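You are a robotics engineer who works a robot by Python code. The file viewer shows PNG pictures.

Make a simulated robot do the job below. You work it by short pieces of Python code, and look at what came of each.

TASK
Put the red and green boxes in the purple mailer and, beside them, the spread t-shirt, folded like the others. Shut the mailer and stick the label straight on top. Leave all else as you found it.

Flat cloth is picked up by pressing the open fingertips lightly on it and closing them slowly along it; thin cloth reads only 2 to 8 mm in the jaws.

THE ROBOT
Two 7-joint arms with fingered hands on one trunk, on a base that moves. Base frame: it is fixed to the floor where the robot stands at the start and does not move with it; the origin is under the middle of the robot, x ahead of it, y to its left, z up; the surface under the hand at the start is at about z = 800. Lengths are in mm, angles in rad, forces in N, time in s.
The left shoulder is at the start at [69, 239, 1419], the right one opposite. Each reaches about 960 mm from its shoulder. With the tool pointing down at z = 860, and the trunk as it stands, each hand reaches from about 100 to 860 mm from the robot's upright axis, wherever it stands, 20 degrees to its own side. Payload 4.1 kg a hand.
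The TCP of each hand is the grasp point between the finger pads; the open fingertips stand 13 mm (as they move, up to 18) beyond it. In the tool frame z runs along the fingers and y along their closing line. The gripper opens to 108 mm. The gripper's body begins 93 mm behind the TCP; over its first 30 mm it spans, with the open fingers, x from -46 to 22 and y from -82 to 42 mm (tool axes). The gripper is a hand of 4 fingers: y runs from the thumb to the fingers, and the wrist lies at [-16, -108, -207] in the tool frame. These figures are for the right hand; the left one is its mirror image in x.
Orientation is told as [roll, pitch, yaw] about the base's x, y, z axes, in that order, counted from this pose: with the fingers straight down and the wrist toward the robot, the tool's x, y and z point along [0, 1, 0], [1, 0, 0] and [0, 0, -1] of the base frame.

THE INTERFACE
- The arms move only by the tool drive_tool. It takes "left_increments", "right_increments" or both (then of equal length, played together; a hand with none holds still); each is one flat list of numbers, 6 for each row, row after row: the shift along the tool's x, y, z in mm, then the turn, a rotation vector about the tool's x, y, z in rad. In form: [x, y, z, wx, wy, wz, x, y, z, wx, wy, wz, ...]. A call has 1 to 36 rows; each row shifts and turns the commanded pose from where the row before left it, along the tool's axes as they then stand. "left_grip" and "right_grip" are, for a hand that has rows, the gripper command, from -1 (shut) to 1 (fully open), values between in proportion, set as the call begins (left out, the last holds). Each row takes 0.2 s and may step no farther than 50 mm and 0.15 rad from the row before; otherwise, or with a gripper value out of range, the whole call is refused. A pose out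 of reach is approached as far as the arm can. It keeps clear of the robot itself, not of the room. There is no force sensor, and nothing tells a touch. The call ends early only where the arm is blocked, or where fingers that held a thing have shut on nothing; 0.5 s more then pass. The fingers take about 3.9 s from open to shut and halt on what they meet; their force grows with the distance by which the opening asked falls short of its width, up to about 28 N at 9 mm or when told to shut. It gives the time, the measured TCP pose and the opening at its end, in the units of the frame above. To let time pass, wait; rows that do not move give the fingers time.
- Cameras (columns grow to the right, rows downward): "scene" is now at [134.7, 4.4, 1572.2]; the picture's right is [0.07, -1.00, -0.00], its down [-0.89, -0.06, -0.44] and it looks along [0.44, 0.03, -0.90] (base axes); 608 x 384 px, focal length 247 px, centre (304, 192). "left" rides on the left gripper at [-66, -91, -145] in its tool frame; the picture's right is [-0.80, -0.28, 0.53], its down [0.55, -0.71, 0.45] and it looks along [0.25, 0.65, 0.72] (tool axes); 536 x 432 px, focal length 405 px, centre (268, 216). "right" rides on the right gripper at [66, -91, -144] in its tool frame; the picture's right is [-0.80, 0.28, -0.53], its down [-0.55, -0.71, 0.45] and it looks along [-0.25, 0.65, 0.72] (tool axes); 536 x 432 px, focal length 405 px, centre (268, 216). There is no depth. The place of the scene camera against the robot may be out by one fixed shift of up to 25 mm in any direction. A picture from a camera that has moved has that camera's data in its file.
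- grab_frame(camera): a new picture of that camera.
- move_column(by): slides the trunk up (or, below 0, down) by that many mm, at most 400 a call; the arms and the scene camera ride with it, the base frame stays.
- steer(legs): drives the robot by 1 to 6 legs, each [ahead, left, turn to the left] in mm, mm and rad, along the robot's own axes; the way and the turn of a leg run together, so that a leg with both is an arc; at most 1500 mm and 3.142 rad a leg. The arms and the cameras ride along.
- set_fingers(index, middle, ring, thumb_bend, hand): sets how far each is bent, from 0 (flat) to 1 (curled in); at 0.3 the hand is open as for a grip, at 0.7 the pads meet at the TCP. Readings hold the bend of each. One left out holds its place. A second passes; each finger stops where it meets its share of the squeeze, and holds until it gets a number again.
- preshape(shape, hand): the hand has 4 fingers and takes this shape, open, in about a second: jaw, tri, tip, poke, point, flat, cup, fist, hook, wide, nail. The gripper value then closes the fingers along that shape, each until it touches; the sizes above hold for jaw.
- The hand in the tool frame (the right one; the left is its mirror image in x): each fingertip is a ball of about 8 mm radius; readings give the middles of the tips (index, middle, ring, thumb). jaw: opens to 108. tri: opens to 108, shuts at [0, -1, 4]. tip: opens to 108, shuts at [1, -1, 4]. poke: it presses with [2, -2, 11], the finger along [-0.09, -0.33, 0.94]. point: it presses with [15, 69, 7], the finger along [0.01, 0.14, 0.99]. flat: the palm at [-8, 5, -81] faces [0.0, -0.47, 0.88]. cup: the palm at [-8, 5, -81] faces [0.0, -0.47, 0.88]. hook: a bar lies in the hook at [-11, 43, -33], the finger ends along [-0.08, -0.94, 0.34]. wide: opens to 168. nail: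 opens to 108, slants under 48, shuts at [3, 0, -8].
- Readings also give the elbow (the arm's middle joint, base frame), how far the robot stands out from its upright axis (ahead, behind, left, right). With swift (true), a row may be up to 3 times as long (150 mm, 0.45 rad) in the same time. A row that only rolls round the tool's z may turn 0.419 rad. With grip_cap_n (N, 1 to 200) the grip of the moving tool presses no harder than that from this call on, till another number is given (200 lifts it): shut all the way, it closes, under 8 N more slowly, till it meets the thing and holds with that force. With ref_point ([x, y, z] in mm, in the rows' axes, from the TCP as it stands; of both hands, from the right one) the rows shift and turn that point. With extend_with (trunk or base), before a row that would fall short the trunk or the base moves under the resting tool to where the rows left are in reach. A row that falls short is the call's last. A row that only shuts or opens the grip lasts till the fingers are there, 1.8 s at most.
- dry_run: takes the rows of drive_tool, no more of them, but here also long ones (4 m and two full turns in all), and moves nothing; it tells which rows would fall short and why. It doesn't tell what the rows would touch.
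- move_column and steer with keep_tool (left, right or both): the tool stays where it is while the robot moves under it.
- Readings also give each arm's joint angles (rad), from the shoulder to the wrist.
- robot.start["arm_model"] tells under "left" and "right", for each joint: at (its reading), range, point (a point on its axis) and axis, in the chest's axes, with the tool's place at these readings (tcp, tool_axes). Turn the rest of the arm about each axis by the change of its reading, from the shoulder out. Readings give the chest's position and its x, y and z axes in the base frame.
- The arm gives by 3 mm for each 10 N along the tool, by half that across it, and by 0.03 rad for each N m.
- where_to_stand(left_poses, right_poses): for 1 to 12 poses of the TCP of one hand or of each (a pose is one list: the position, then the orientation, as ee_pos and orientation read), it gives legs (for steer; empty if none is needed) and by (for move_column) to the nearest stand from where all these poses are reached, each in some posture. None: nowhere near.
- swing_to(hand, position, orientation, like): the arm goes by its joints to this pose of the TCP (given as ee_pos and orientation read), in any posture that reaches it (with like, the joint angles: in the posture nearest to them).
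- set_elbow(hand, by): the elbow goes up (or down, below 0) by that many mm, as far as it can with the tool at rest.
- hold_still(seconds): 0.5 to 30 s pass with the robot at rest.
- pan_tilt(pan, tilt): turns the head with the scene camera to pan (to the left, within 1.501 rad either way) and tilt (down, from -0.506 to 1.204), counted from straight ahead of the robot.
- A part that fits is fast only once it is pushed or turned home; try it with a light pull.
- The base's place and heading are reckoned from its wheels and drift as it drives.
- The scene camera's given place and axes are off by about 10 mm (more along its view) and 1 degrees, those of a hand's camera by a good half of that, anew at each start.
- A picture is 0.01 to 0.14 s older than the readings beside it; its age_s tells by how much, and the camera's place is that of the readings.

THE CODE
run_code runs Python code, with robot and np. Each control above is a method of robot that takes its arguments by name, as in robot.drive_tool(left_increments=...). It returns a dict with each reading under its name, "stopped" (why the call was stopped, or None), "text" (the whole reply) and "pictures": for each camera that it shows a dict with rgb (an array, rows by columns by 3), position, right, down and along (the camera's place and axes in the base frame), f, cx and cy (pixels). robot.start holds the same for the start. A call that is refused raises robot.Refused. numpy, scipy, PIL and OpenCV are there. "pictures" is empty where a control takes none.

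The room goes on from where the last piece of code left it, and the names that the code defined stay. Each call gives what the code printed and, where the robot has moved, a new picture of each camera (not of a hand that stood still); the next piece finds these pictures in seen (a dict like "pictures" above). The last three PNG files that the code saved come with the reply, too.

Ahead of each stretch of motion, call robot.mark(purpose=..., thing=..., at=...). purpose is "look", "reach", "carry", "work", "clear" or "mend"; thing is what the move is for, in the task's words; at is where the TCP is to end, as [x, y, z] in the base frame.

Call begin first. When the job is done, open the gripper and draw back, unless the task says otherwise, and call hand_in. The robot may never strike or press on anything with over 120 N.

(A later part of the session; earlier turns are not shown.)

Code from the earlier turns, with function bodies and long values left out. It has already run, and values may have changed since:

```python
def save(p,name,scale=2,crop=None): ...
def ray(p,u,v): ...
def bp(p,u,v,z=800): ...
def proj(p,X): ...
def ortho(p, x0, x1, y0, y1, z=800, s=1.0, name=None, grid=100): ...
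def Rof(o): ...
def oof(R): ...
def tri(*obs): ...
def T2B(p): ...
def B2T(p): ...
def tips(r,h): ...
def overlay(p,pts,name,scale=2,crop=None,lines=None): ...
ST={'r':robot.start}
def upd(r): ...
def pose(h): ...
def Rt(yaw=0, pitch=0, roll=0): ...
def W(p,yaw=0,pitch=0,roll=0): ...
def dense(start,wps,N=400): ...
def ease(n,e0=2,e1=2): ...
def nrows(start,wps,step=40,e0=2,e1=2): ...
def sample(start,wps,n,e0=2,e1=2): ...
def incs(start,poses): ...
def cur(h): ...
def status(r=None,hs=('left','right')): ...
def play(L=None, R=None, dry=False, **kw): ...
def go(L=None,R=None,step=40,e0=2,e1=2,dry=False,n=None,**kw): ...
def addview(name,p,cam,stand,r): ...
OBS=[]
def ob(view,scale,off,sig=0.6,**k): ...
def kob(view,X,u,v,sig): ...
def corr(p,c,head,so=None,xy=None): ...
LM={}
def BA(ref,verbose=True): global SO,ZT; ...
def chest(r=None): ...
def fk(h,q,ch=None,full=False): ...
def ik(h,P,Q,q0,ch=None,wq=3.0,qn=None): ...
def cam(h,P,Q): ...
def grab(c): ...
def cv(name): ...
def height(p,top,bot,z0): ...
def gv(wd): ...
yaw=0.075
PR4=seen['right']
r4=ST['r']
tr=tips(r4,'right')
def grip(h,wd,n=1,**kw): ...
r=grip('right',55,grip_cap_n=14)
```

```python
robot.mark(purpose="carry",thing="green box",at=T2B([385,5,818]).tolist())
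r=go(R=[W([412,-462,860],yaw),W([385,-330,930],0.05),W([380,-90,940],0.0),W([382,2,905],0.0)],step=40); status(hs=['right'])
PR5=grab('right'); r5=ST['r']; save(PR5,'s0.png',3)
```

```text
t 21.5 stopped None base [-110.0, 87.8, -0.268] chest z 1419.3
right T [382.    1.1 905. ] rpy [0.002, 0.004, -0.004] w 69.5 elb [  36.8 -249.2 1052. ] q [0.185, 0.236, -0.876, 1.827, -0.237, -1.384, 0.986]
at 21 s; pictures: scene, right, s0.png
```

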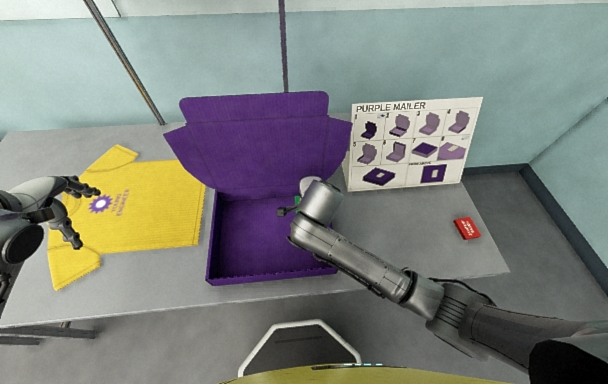

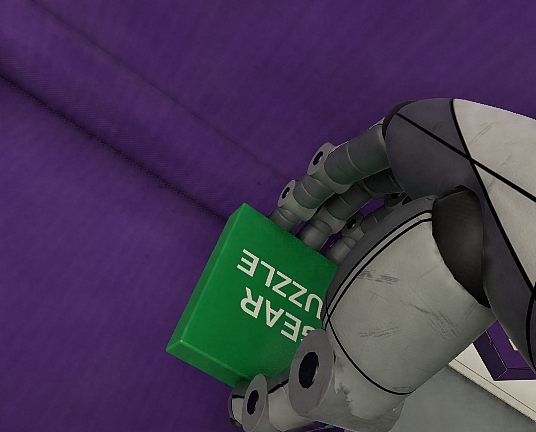

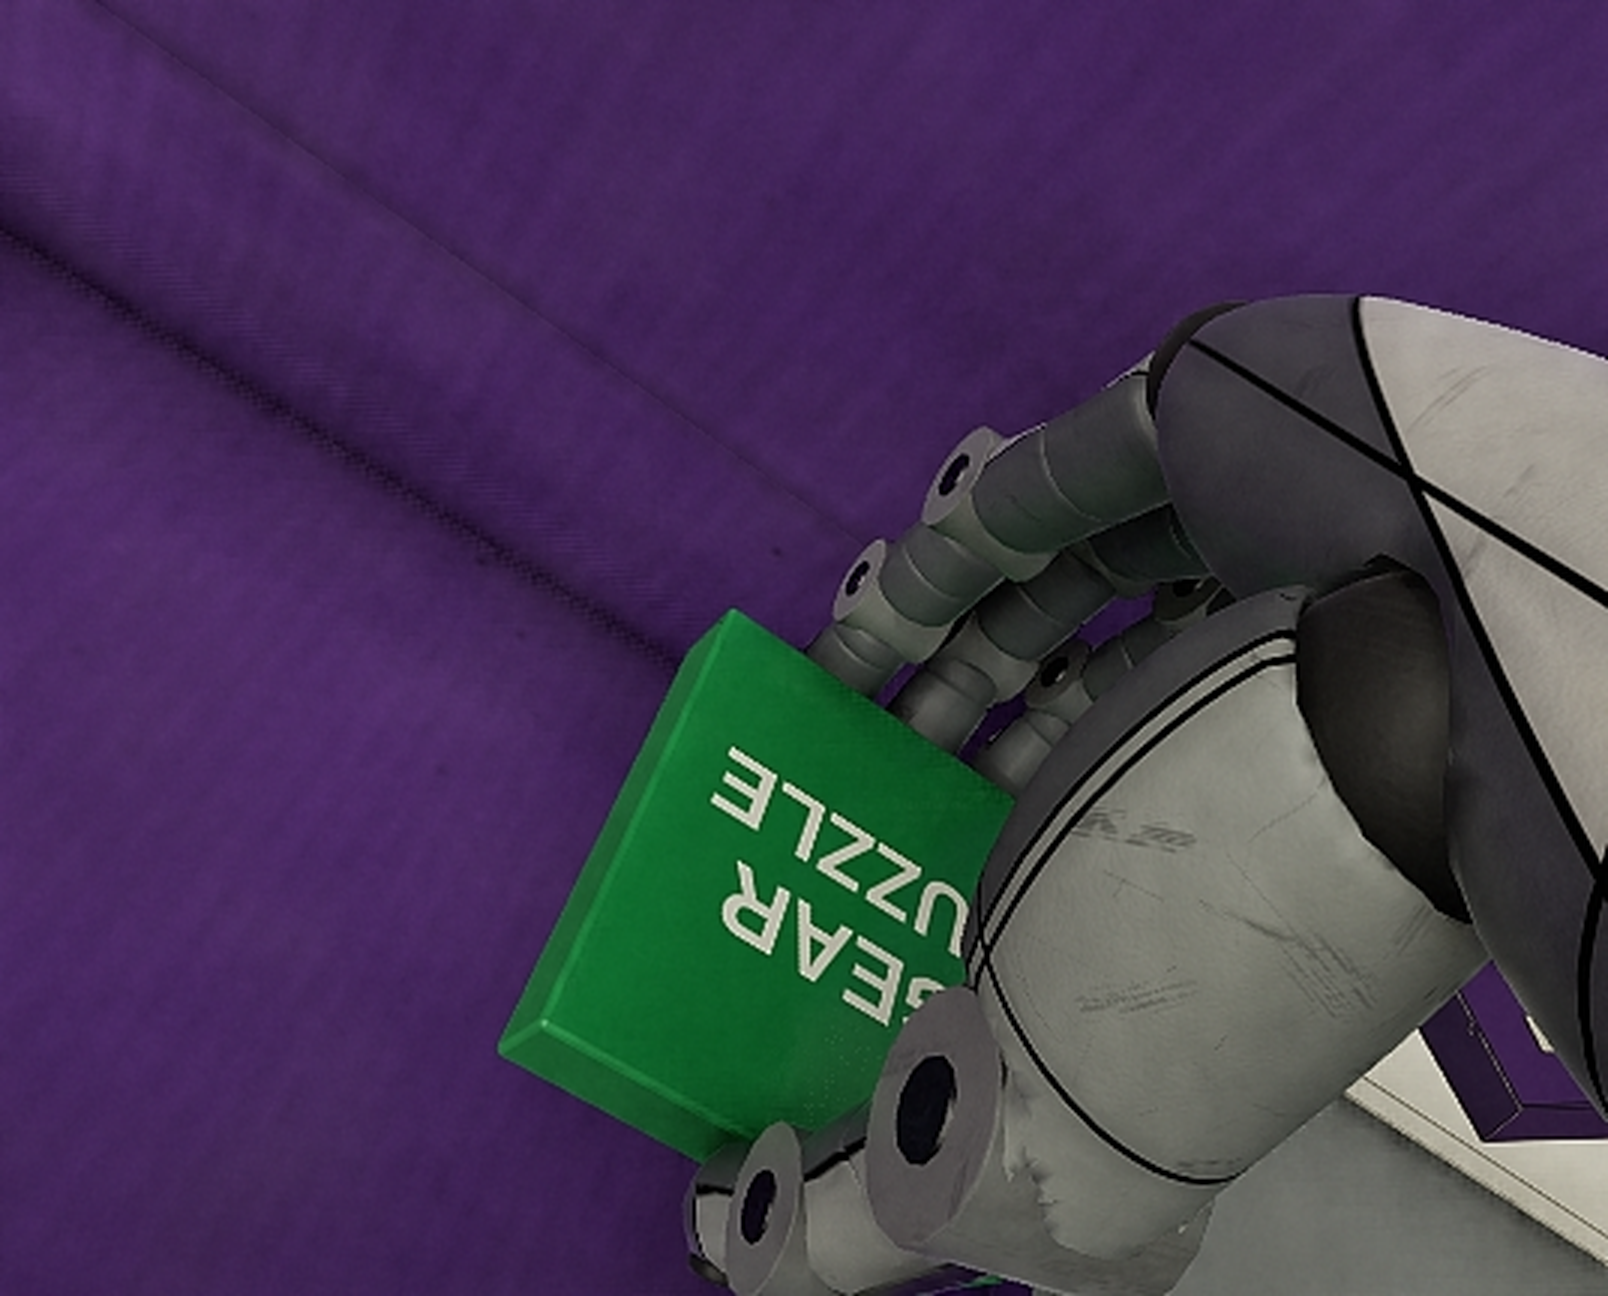

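```python
addview('PR5',PR5,'right',1,r5); c=cv('PR5')
print(B2T(bp(c,0,76,803)),B2T(bp(c,225,221,803)))
for z in (860,865,870,875): print(z,B2T(bp(c,33,0,z)),B2T(bp(c,285,180,z)))
c3=cv('PR2'); Rr=np.array([B2T(bp(c3,a/3,b/3,815)) for a,b in [(419,1092),(534,1113),(510,1282),(383,1265)]]); print(Rr,Rr.mean(0))
print(B2T(bp(cv('PR3'),768/4,1200/4+100,815)))
r=go(R=[W([385,2,817.5],0.0)],step=25,e0=1,e1=3); status(hs=['right'])
robot.mark(purpose="clear",thing="green box",at=T2B([380,0,920]).tolist())
r=grip('right',90); status(hs=['right'])
rc=Rr.mean(0)
robot.mark(purpose="reach",thing="red box",at=T2B([rc[0],rc[1]+6,814]).tolist())
r=go(R=[W([383,2,880],0.0),W([350,-90,925],0.02),W([305,-430,915],0.08),W([rc[0]-5,rc[1]+8,870],0.1)],step=42); status(hs=['right'])
PR6=grab('right'); r6=ST['r']; save(PR6,'s0.png',5,(80,150,380,432))
```

```text
[482.7 194.7 803. ] [484.2  14.5 803. ]
860 [499.6 190.2 860. ] [500.1   0.8 860. ]
865 [494.1 187.  865. ] [494.5   2.6 865. ]
870 [488.6 183.8 870. ] [489.    4.4 870. ]
875 [483.  180.5 875. ] [483.5   6.2 875. ]
[[ 340.5 -495.1  815. ]
 [ 347.2 -549.   815. ]
 [ 277.5 -556.2  815. ]
 [ 271.6 -501.8  815. ]] [ 309.2 -525.5  815. ]
[ 340.8 -495.6  815. ]
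t 23.2 stopped None base [-110.0, 87.8, -0.268] chest z 1419.2
right T [385.2   1.6 817.4] rpy [-0.004, -0.002, -0.0] w 69.8 elb [  27.7 -242.4 1049. ] q [0.164, 0.218, -0.909, 1.562, -0.305, -1.133, 1.084]
t 24.5 stopped None base [-110.0, 87.8, -0.268] chest z 1419.2
right T [385.3   1.5 817.4] rpy [-0.004, 0.0, -0.0] w 90.7 elb [  27.7 -242.4 1049. ] q [0.164, 0.218, -0.909, 1.562, -0.305, -1.133, 1.084]
t 29.0 stopped None base [-110.0, 87.8, -0.268] chest z 1418.6
right T [ 305.9 -516.6  868.7] rpy [0.0, 0.003, 0.104] w 90.7 elb [ -84.3 -539.  1269. ] q [-0.204, 1.21, -0.543, 1.677, 0.648, -0.314, 0.529]
at 29 s; pictures: scene, right, s0.png
```

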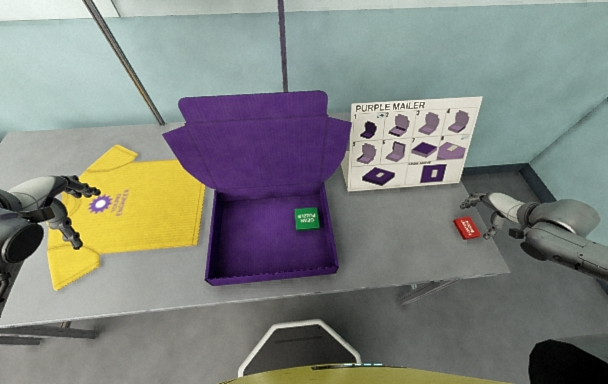

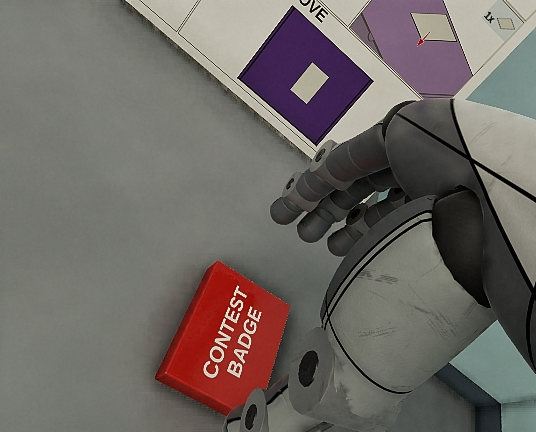

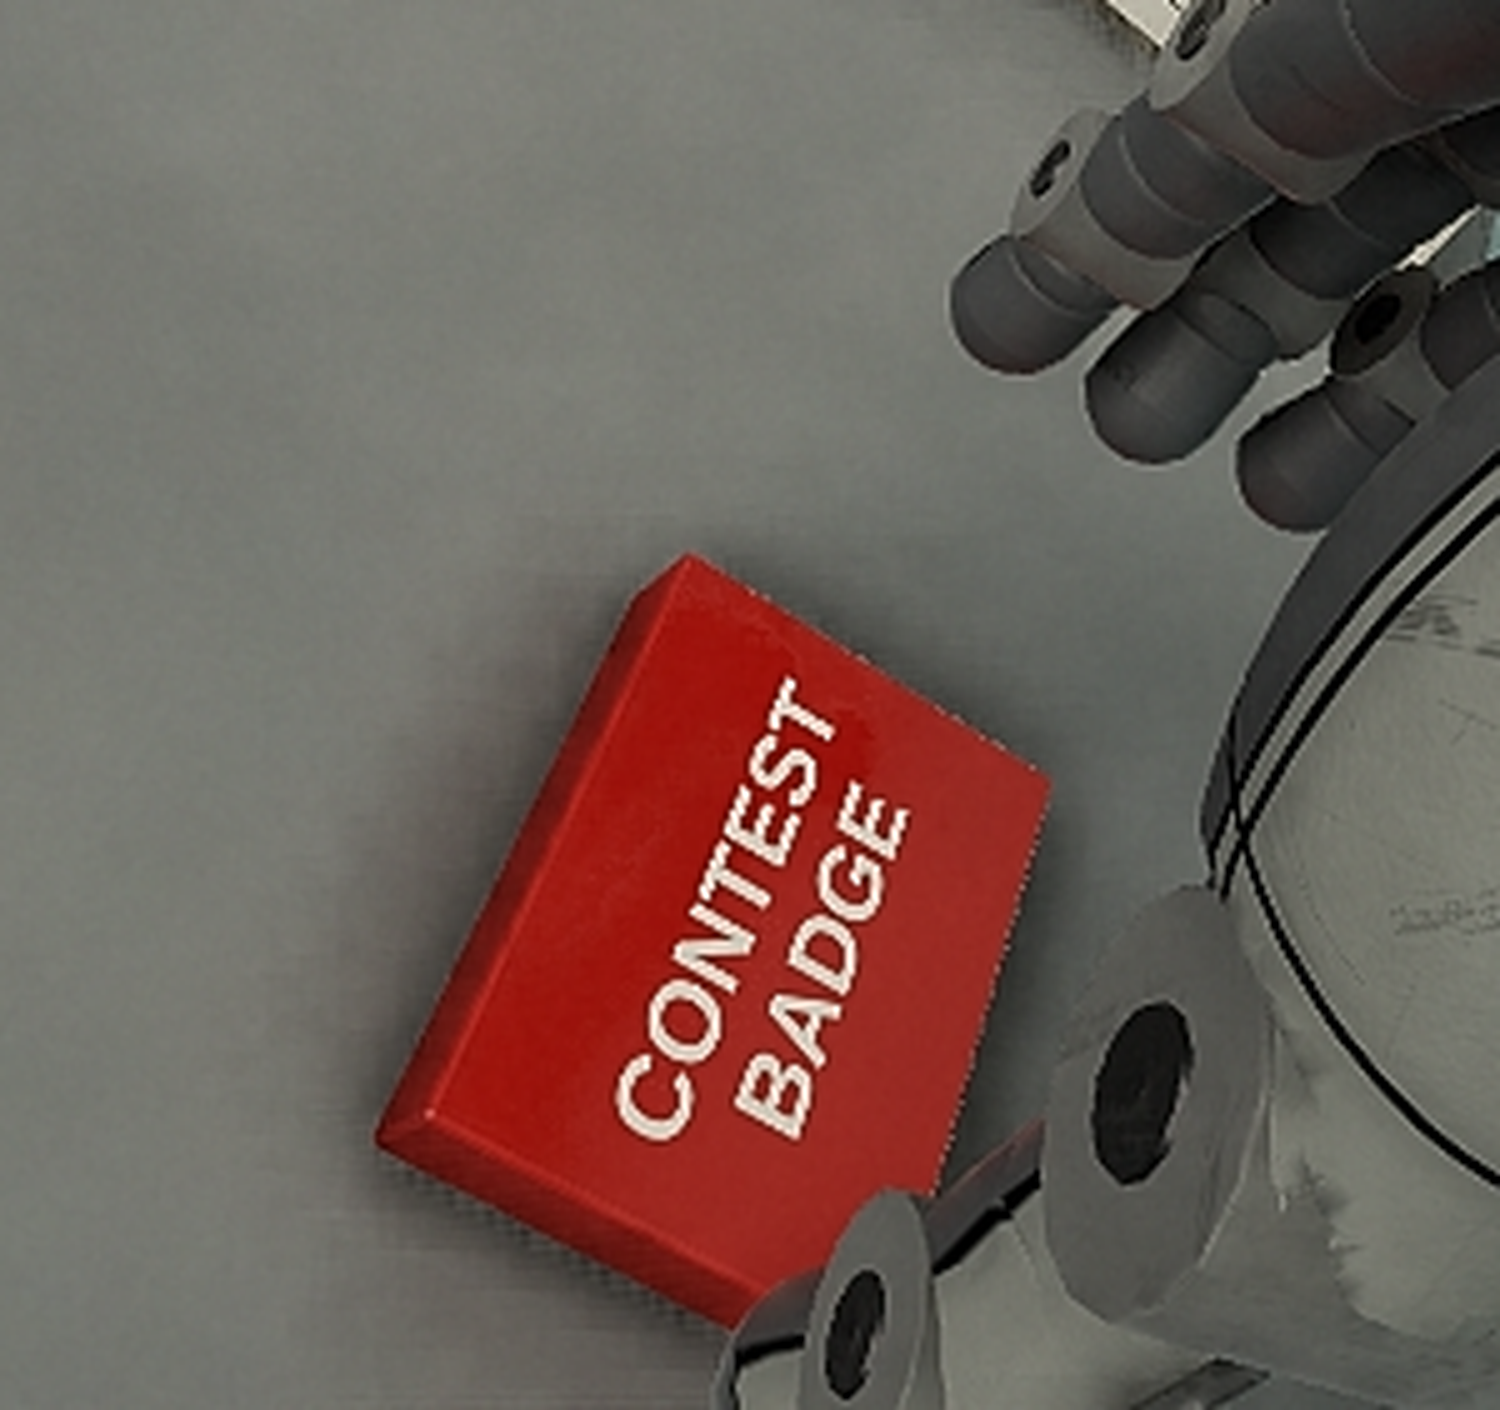

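```python
addview('PR6',PR6,'right',1,r6); c=cv('PR6')
f=lambda a,b:(a/5+80,b/5+150)
print(height(c,f(429,1113),f(372,1140),800),height(c,f(691,551),f(633,595),800))
Rr=np.array([B2T(bp(c,*f(a,b),815)) for a,b in [(691,551),(1054,777),(429,1113)]]); rc=(Rr[1]+Rr[2])/2; e=Rr[0]-Rr[2]; yaw=np.arctan2(e[1],e[0]); print(Rr,rc,yaw)
assert np.linalg.norm(rc[:2]-[309,-525.5])<6
tg=rc+np.array([-np.sin(yaw),np.cos(yaw),0])*6
r=go(R=[W([tg[0],tg[1],840],yaw),W([tg[0],tg[1],814],yaw)],step=22,e0=1,e1=2); status(hs=['right'])
r=grip('right',50,grip_cap_n=14); status(hs=['right'])
if r['right_gripper_width']>60:
    robot.mark(purpose="carry",thing="red box",at=T2B([292,0,818]).tolist())
    r=go(R=[W([tg[0],tg[1]+4,860],yaw),W([298,-380,925],0.06),W([292,-80,935],0.0),W([292,0,890],0.0),W([292,0,817.5],0.0)],step=40,e1=4); status(hs=['right'])
```

```text
16.154193666187666 15.364041409912943
[[ 341.  -495.4  815. ]
 [ 346.8 -549.3  815. ]
 [ 272.4 -502.4  815. ]] [ 309.6 -525.8  815. ] 0.10211336443364126
t 30.4 stopped None base [-110.0, 87.8, -0.268] chest z 1418.6
right T [ 308.7 -519.7  814.3] rpy [0.002, -0.004, 0.106] w 90.7 elb [ -68.5 -521.1 1231. ] q [-0.127, 1.11, -0.628, 1.51, 0.667, -0.234, 0.45]
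t 31.9 stopped None base [-110.0, 87.8, -0.268] chest z 1418.6
right T [ 308.9 -519.3  814.2] rpy [0.0, -0.004, 0.104] w 64.8 elb [ -68.5 -521.1 1231. ] q [-0.127, 1.108, -0.628, 1.51, 0.665, -0.236, 0.45]
t 37.1 stopped None base [-110.0, 87.8, -0.268] chest z 1419.2
right T [293.8  -0.7 818.8] rpy [0.005, 0.002, 0.001] w 63.4 elb [ -48.3 -260.3 1043. ] q [-0.023, 0.26, -0.972, 1.74, -0.44, -1.173, 1.114]
at 37 s; pictures: scene, right
```

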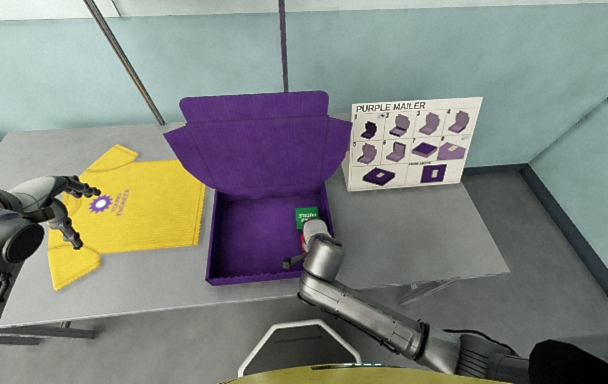

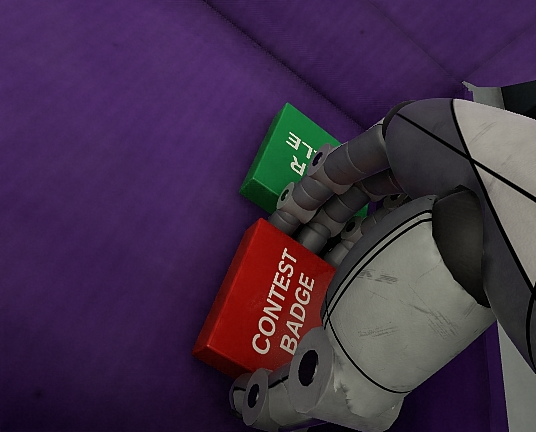

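```python
robot.mark(purpose="clear",thing="red box",at=T2B([280,40,960]).tolist())
r=go(R=[W([290,0,819],0.0)],n=3,e0=0,e1=0,right_grip=gv(76)); status(hs=['right'])
r=go(R=[W([288,0,880],0.0),W([275,30,970],0.0)],step=35); status(hs=['right'])
c=cv('P2')
for n,(a,b) in dict(footA=(290,1010),footA2=(0,1003),footB=(120,1030),leg=(195,980),legR=(1205,912),baseFL=(822,975),baseFR=(960,960),baseL=(718,1110),baseR=(1080,1080)).items():
    print(n,B2T(bp(c,a/3,b/3,0)),B2T(bp(c,a/3,b/3,200)),B2T(bp(c,a/3,b/3,400)))
print('robot',B2T([-110,87.8,0]))
def orthoT(p,u0,u1,v0,v1,z=803,s=1.5,name=None,grid=50):
    q=dict(p); q.update(position=B2T(p['position']),right=B2T(p['right']),down=B2T(p['down']),along=B2T(p['along']))
    return ortho(q,u0,u1,v0,v1,z,s,name,grid)
orthoT(cv('P2'),130,900,250,1250,803,1.5,'s0.png'); orthoT(cv('P0'),130,900,250,1250,803,1.5,'s1.png');
```

```text
t 38.2 stopped None base [-110.0, 87.8, -0.268] chest z 1419.2
right T [289.8   0.5 818.7] rpy [-0.007, 0.002, -0.008] w 76.3 elb [ -51.3 -257.  1042. ] q [-0.03, 0.251, -0.976, 1.738, -0.459, -1.189, 1.117]
t 40.1 stopped None base [-110.0, 87.8, -0.268] chest z 1419.1
right T [275.3  29.1 969.9] rpy [0.004, -0.004, 0.001] w 75.6 elb [ -13.7 -239.3 1041. ] q [0.068, 0.211, -1.047, 2.136, -0.41, -1.655, 0.998]
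footA [ 189.1 1135.2    0. ] [166.8 994.9 200. ] [144.4 854.6 400. ]
footA2 [ 247.9 1653.1    0. ] [ 218. 1446.  200.] [ 188.1 1239.   400. ]
footB [ 184.9 1421.     0. ] [ 163.1 1243.8  200. ] [ 141.3 1066.7  400. ]
leg [ 254.  1323.4    0. ] [ 223.3 1158.8  200. ] [192.6 994.3 400. ]
legR [ 197.  -553.5    0. ] [ 173.6 -475.9  200. ] [ 150.3 -398.3  400. ]
baseFL [157.1 185.4   0. ] [138.9 167.7 200. ] [120.7 150.  400. ]
baseFR [158.3 -71.3   0. ] [139.9 -55.9 200. ] [121.6 -40.5 400. ]
baseL [-29.2 366.1   0. ] [-23.3 325.1 200. ] [-17.5 284.  400. ]
baseR [ -44.9 -254.7    0. ] [ -37.  -215.6  200. ] [ -29.1 -176.6  400. ]
robot [-129.4   55.3    0. ]
at 40 s; pictures: scene, right, s0.png, s1.png
```

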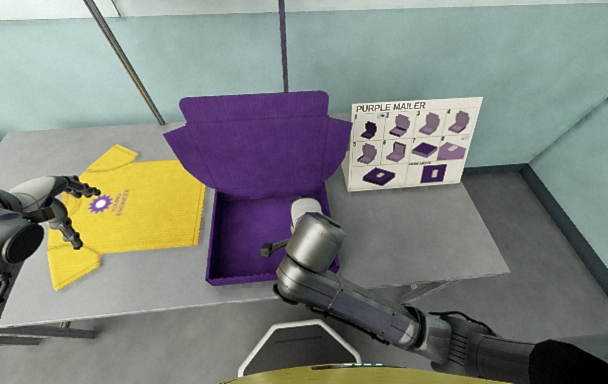

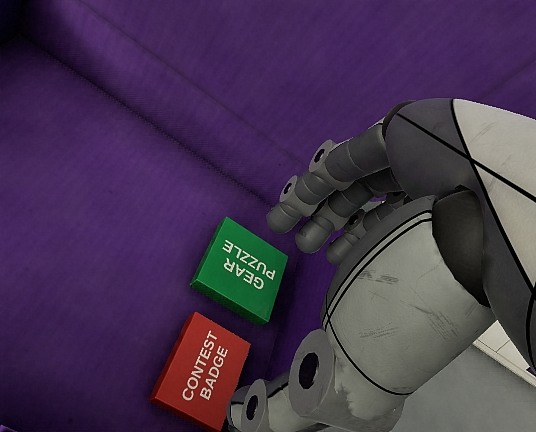

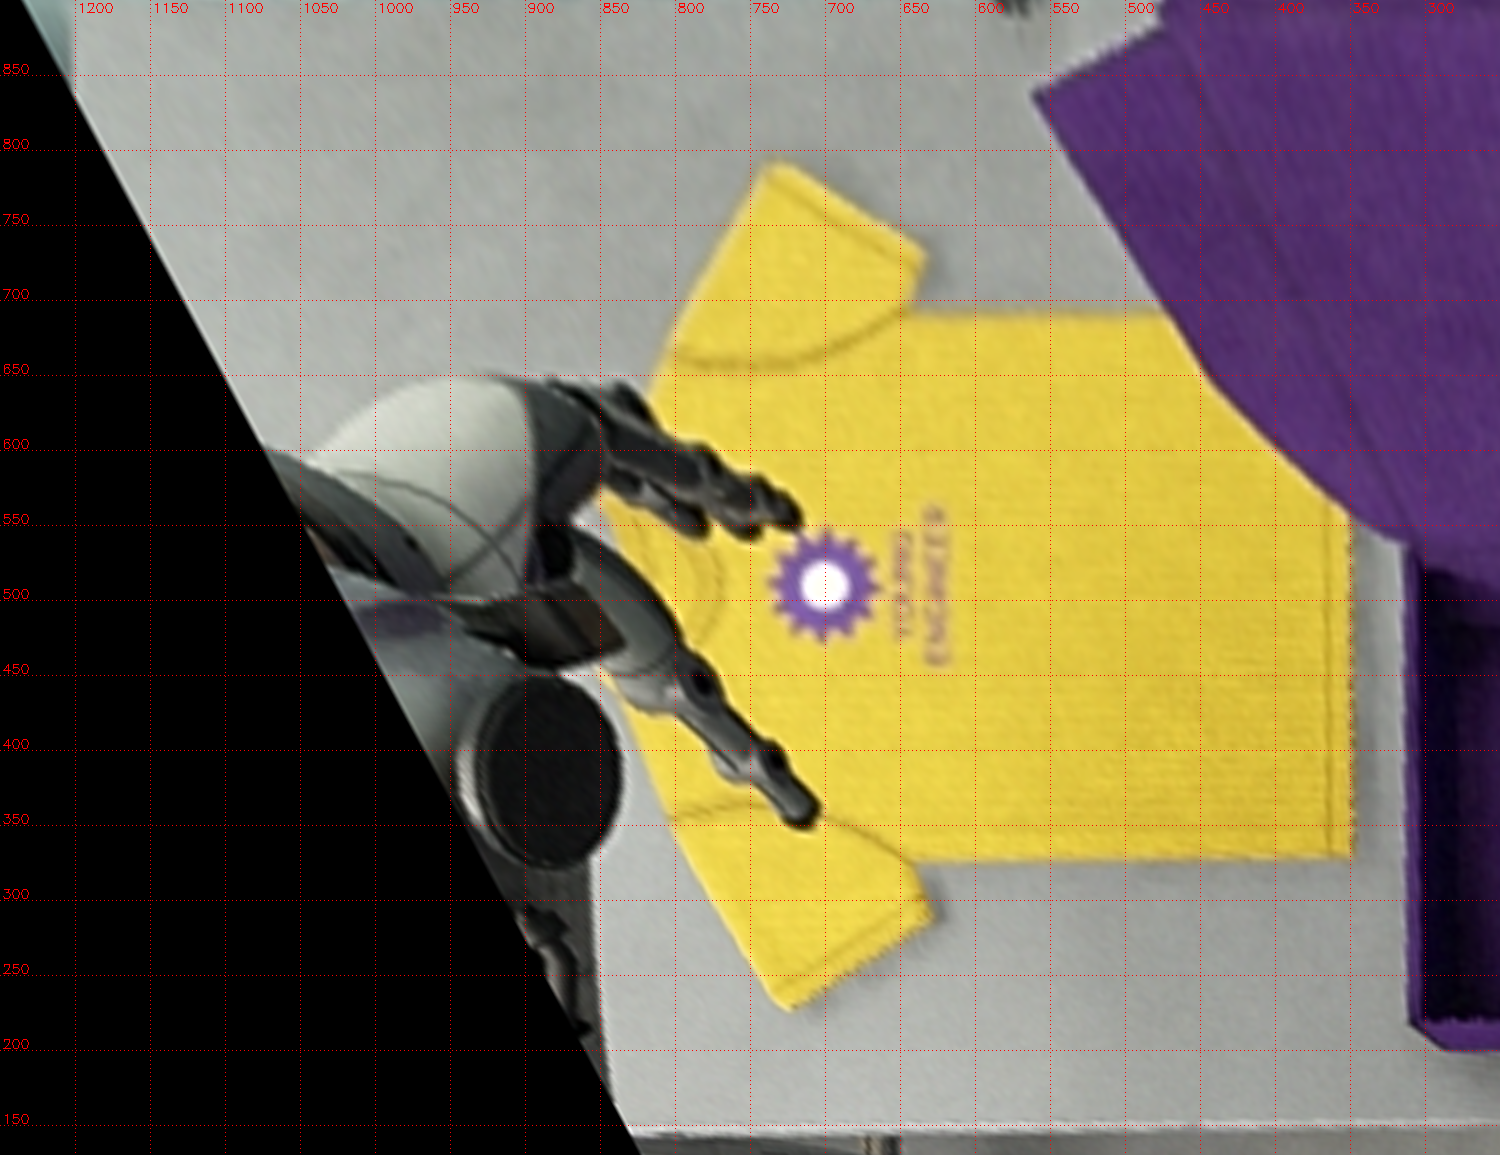

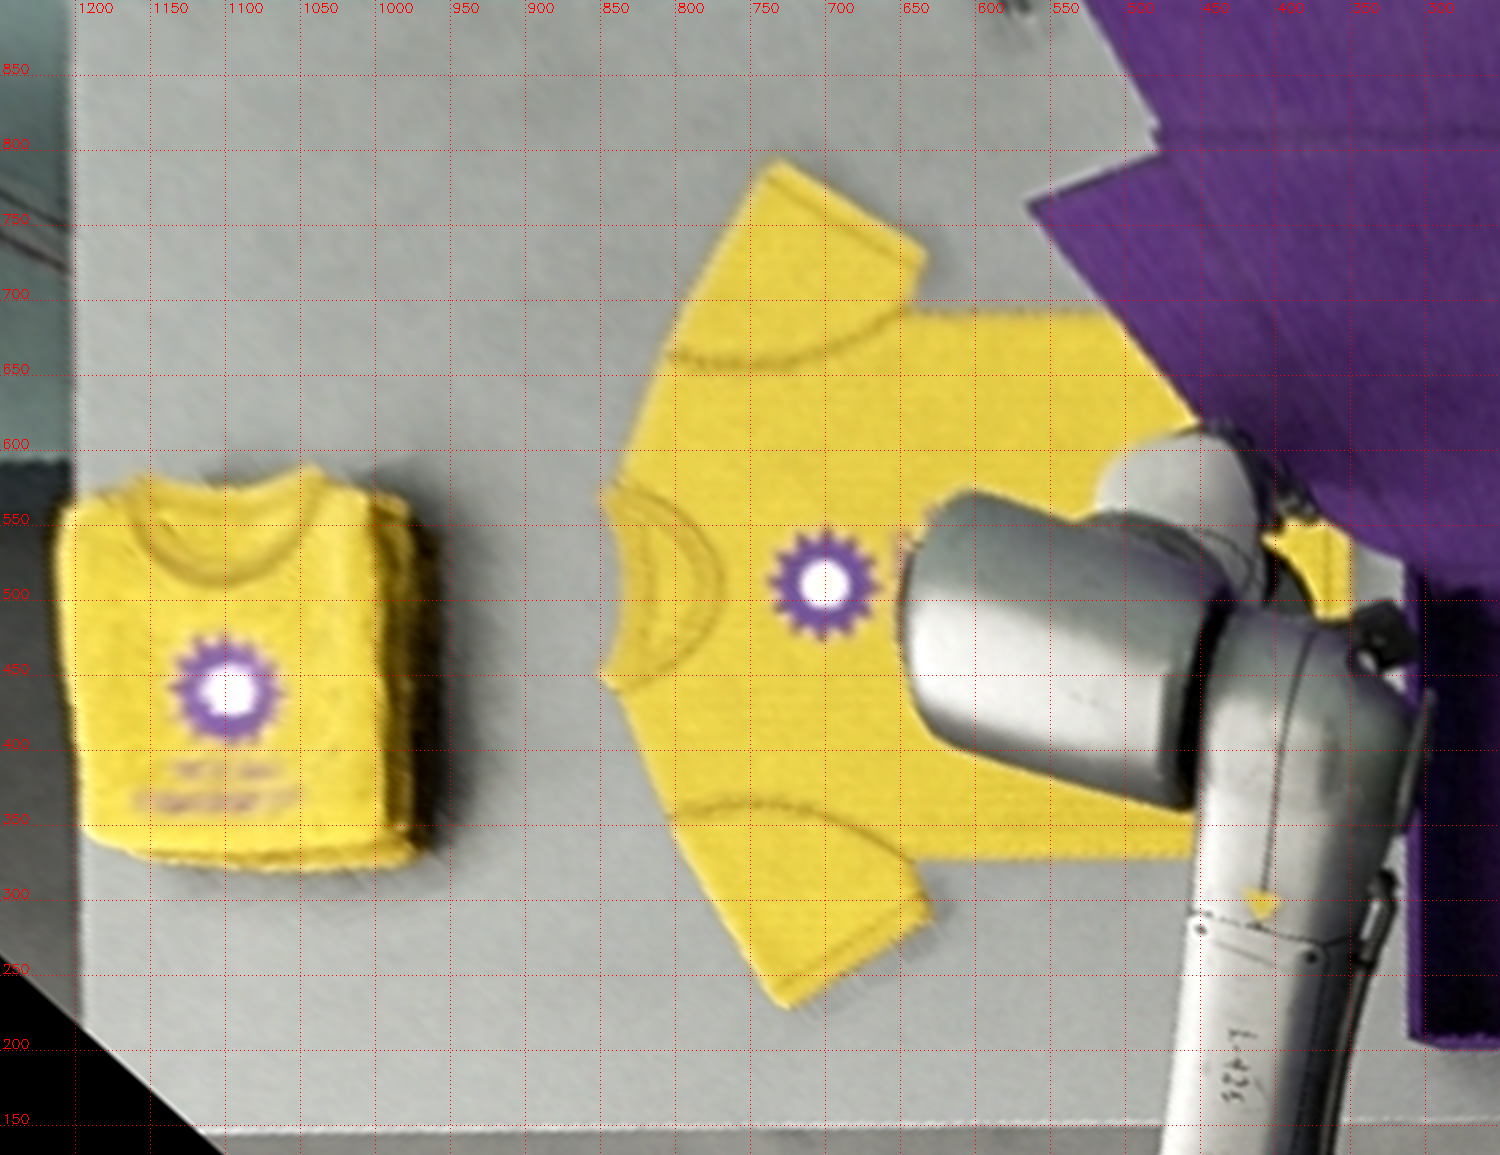

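```python
PR7=seen['right']; addview('PR7',PR7,'right',1,ST['r'])
robot.mark(purpose="reach",thing="spread t-shirt",at=T2B([607,385,815]).tolist())
r=upd(robot.steer(legs=[[55,705,0.0]])); status(); print(B2T(r['robot x, y, heading'][:2]+[0]))
P8=grab('scene');PL8=grab('left');PR8=grab('right'); r8=ST['r']
addview('P8',P8,'scene',2,r8);addview('PL8',PL8,'left',2,r8);addview('PR8',PR8,'right',2,r8)
save(P8,'s0.png',3);save(PL8,'s1.png',3);save(PR8,'s2.png',3)
```

```text
t 44.3 stopped None base [129.3, 752.0, -0.268] chest z 1419.1
left T [ 350.1 1177.6 1079.9] rpy [-0.003, -0.003, 0.183] w 107.6 elb [ -51.5 1224.6 1115. ] q [-0.197, 0.641, 0.079, 2.457, 0.417, -1.569, 0.539]
right T [327.1 729.3 969.8] rpy [0.005, -0.002, -0.001] w 75.6 elb [  37.9  462.9 1041. ] q [0.066, 0.213, -1.045, 2.14, -0.408, -1.655, 0.998]
[-76.  759.2   0. ]
at 44 s; pictures: scene, right, left, s0.png, s1.png, s2.png
```

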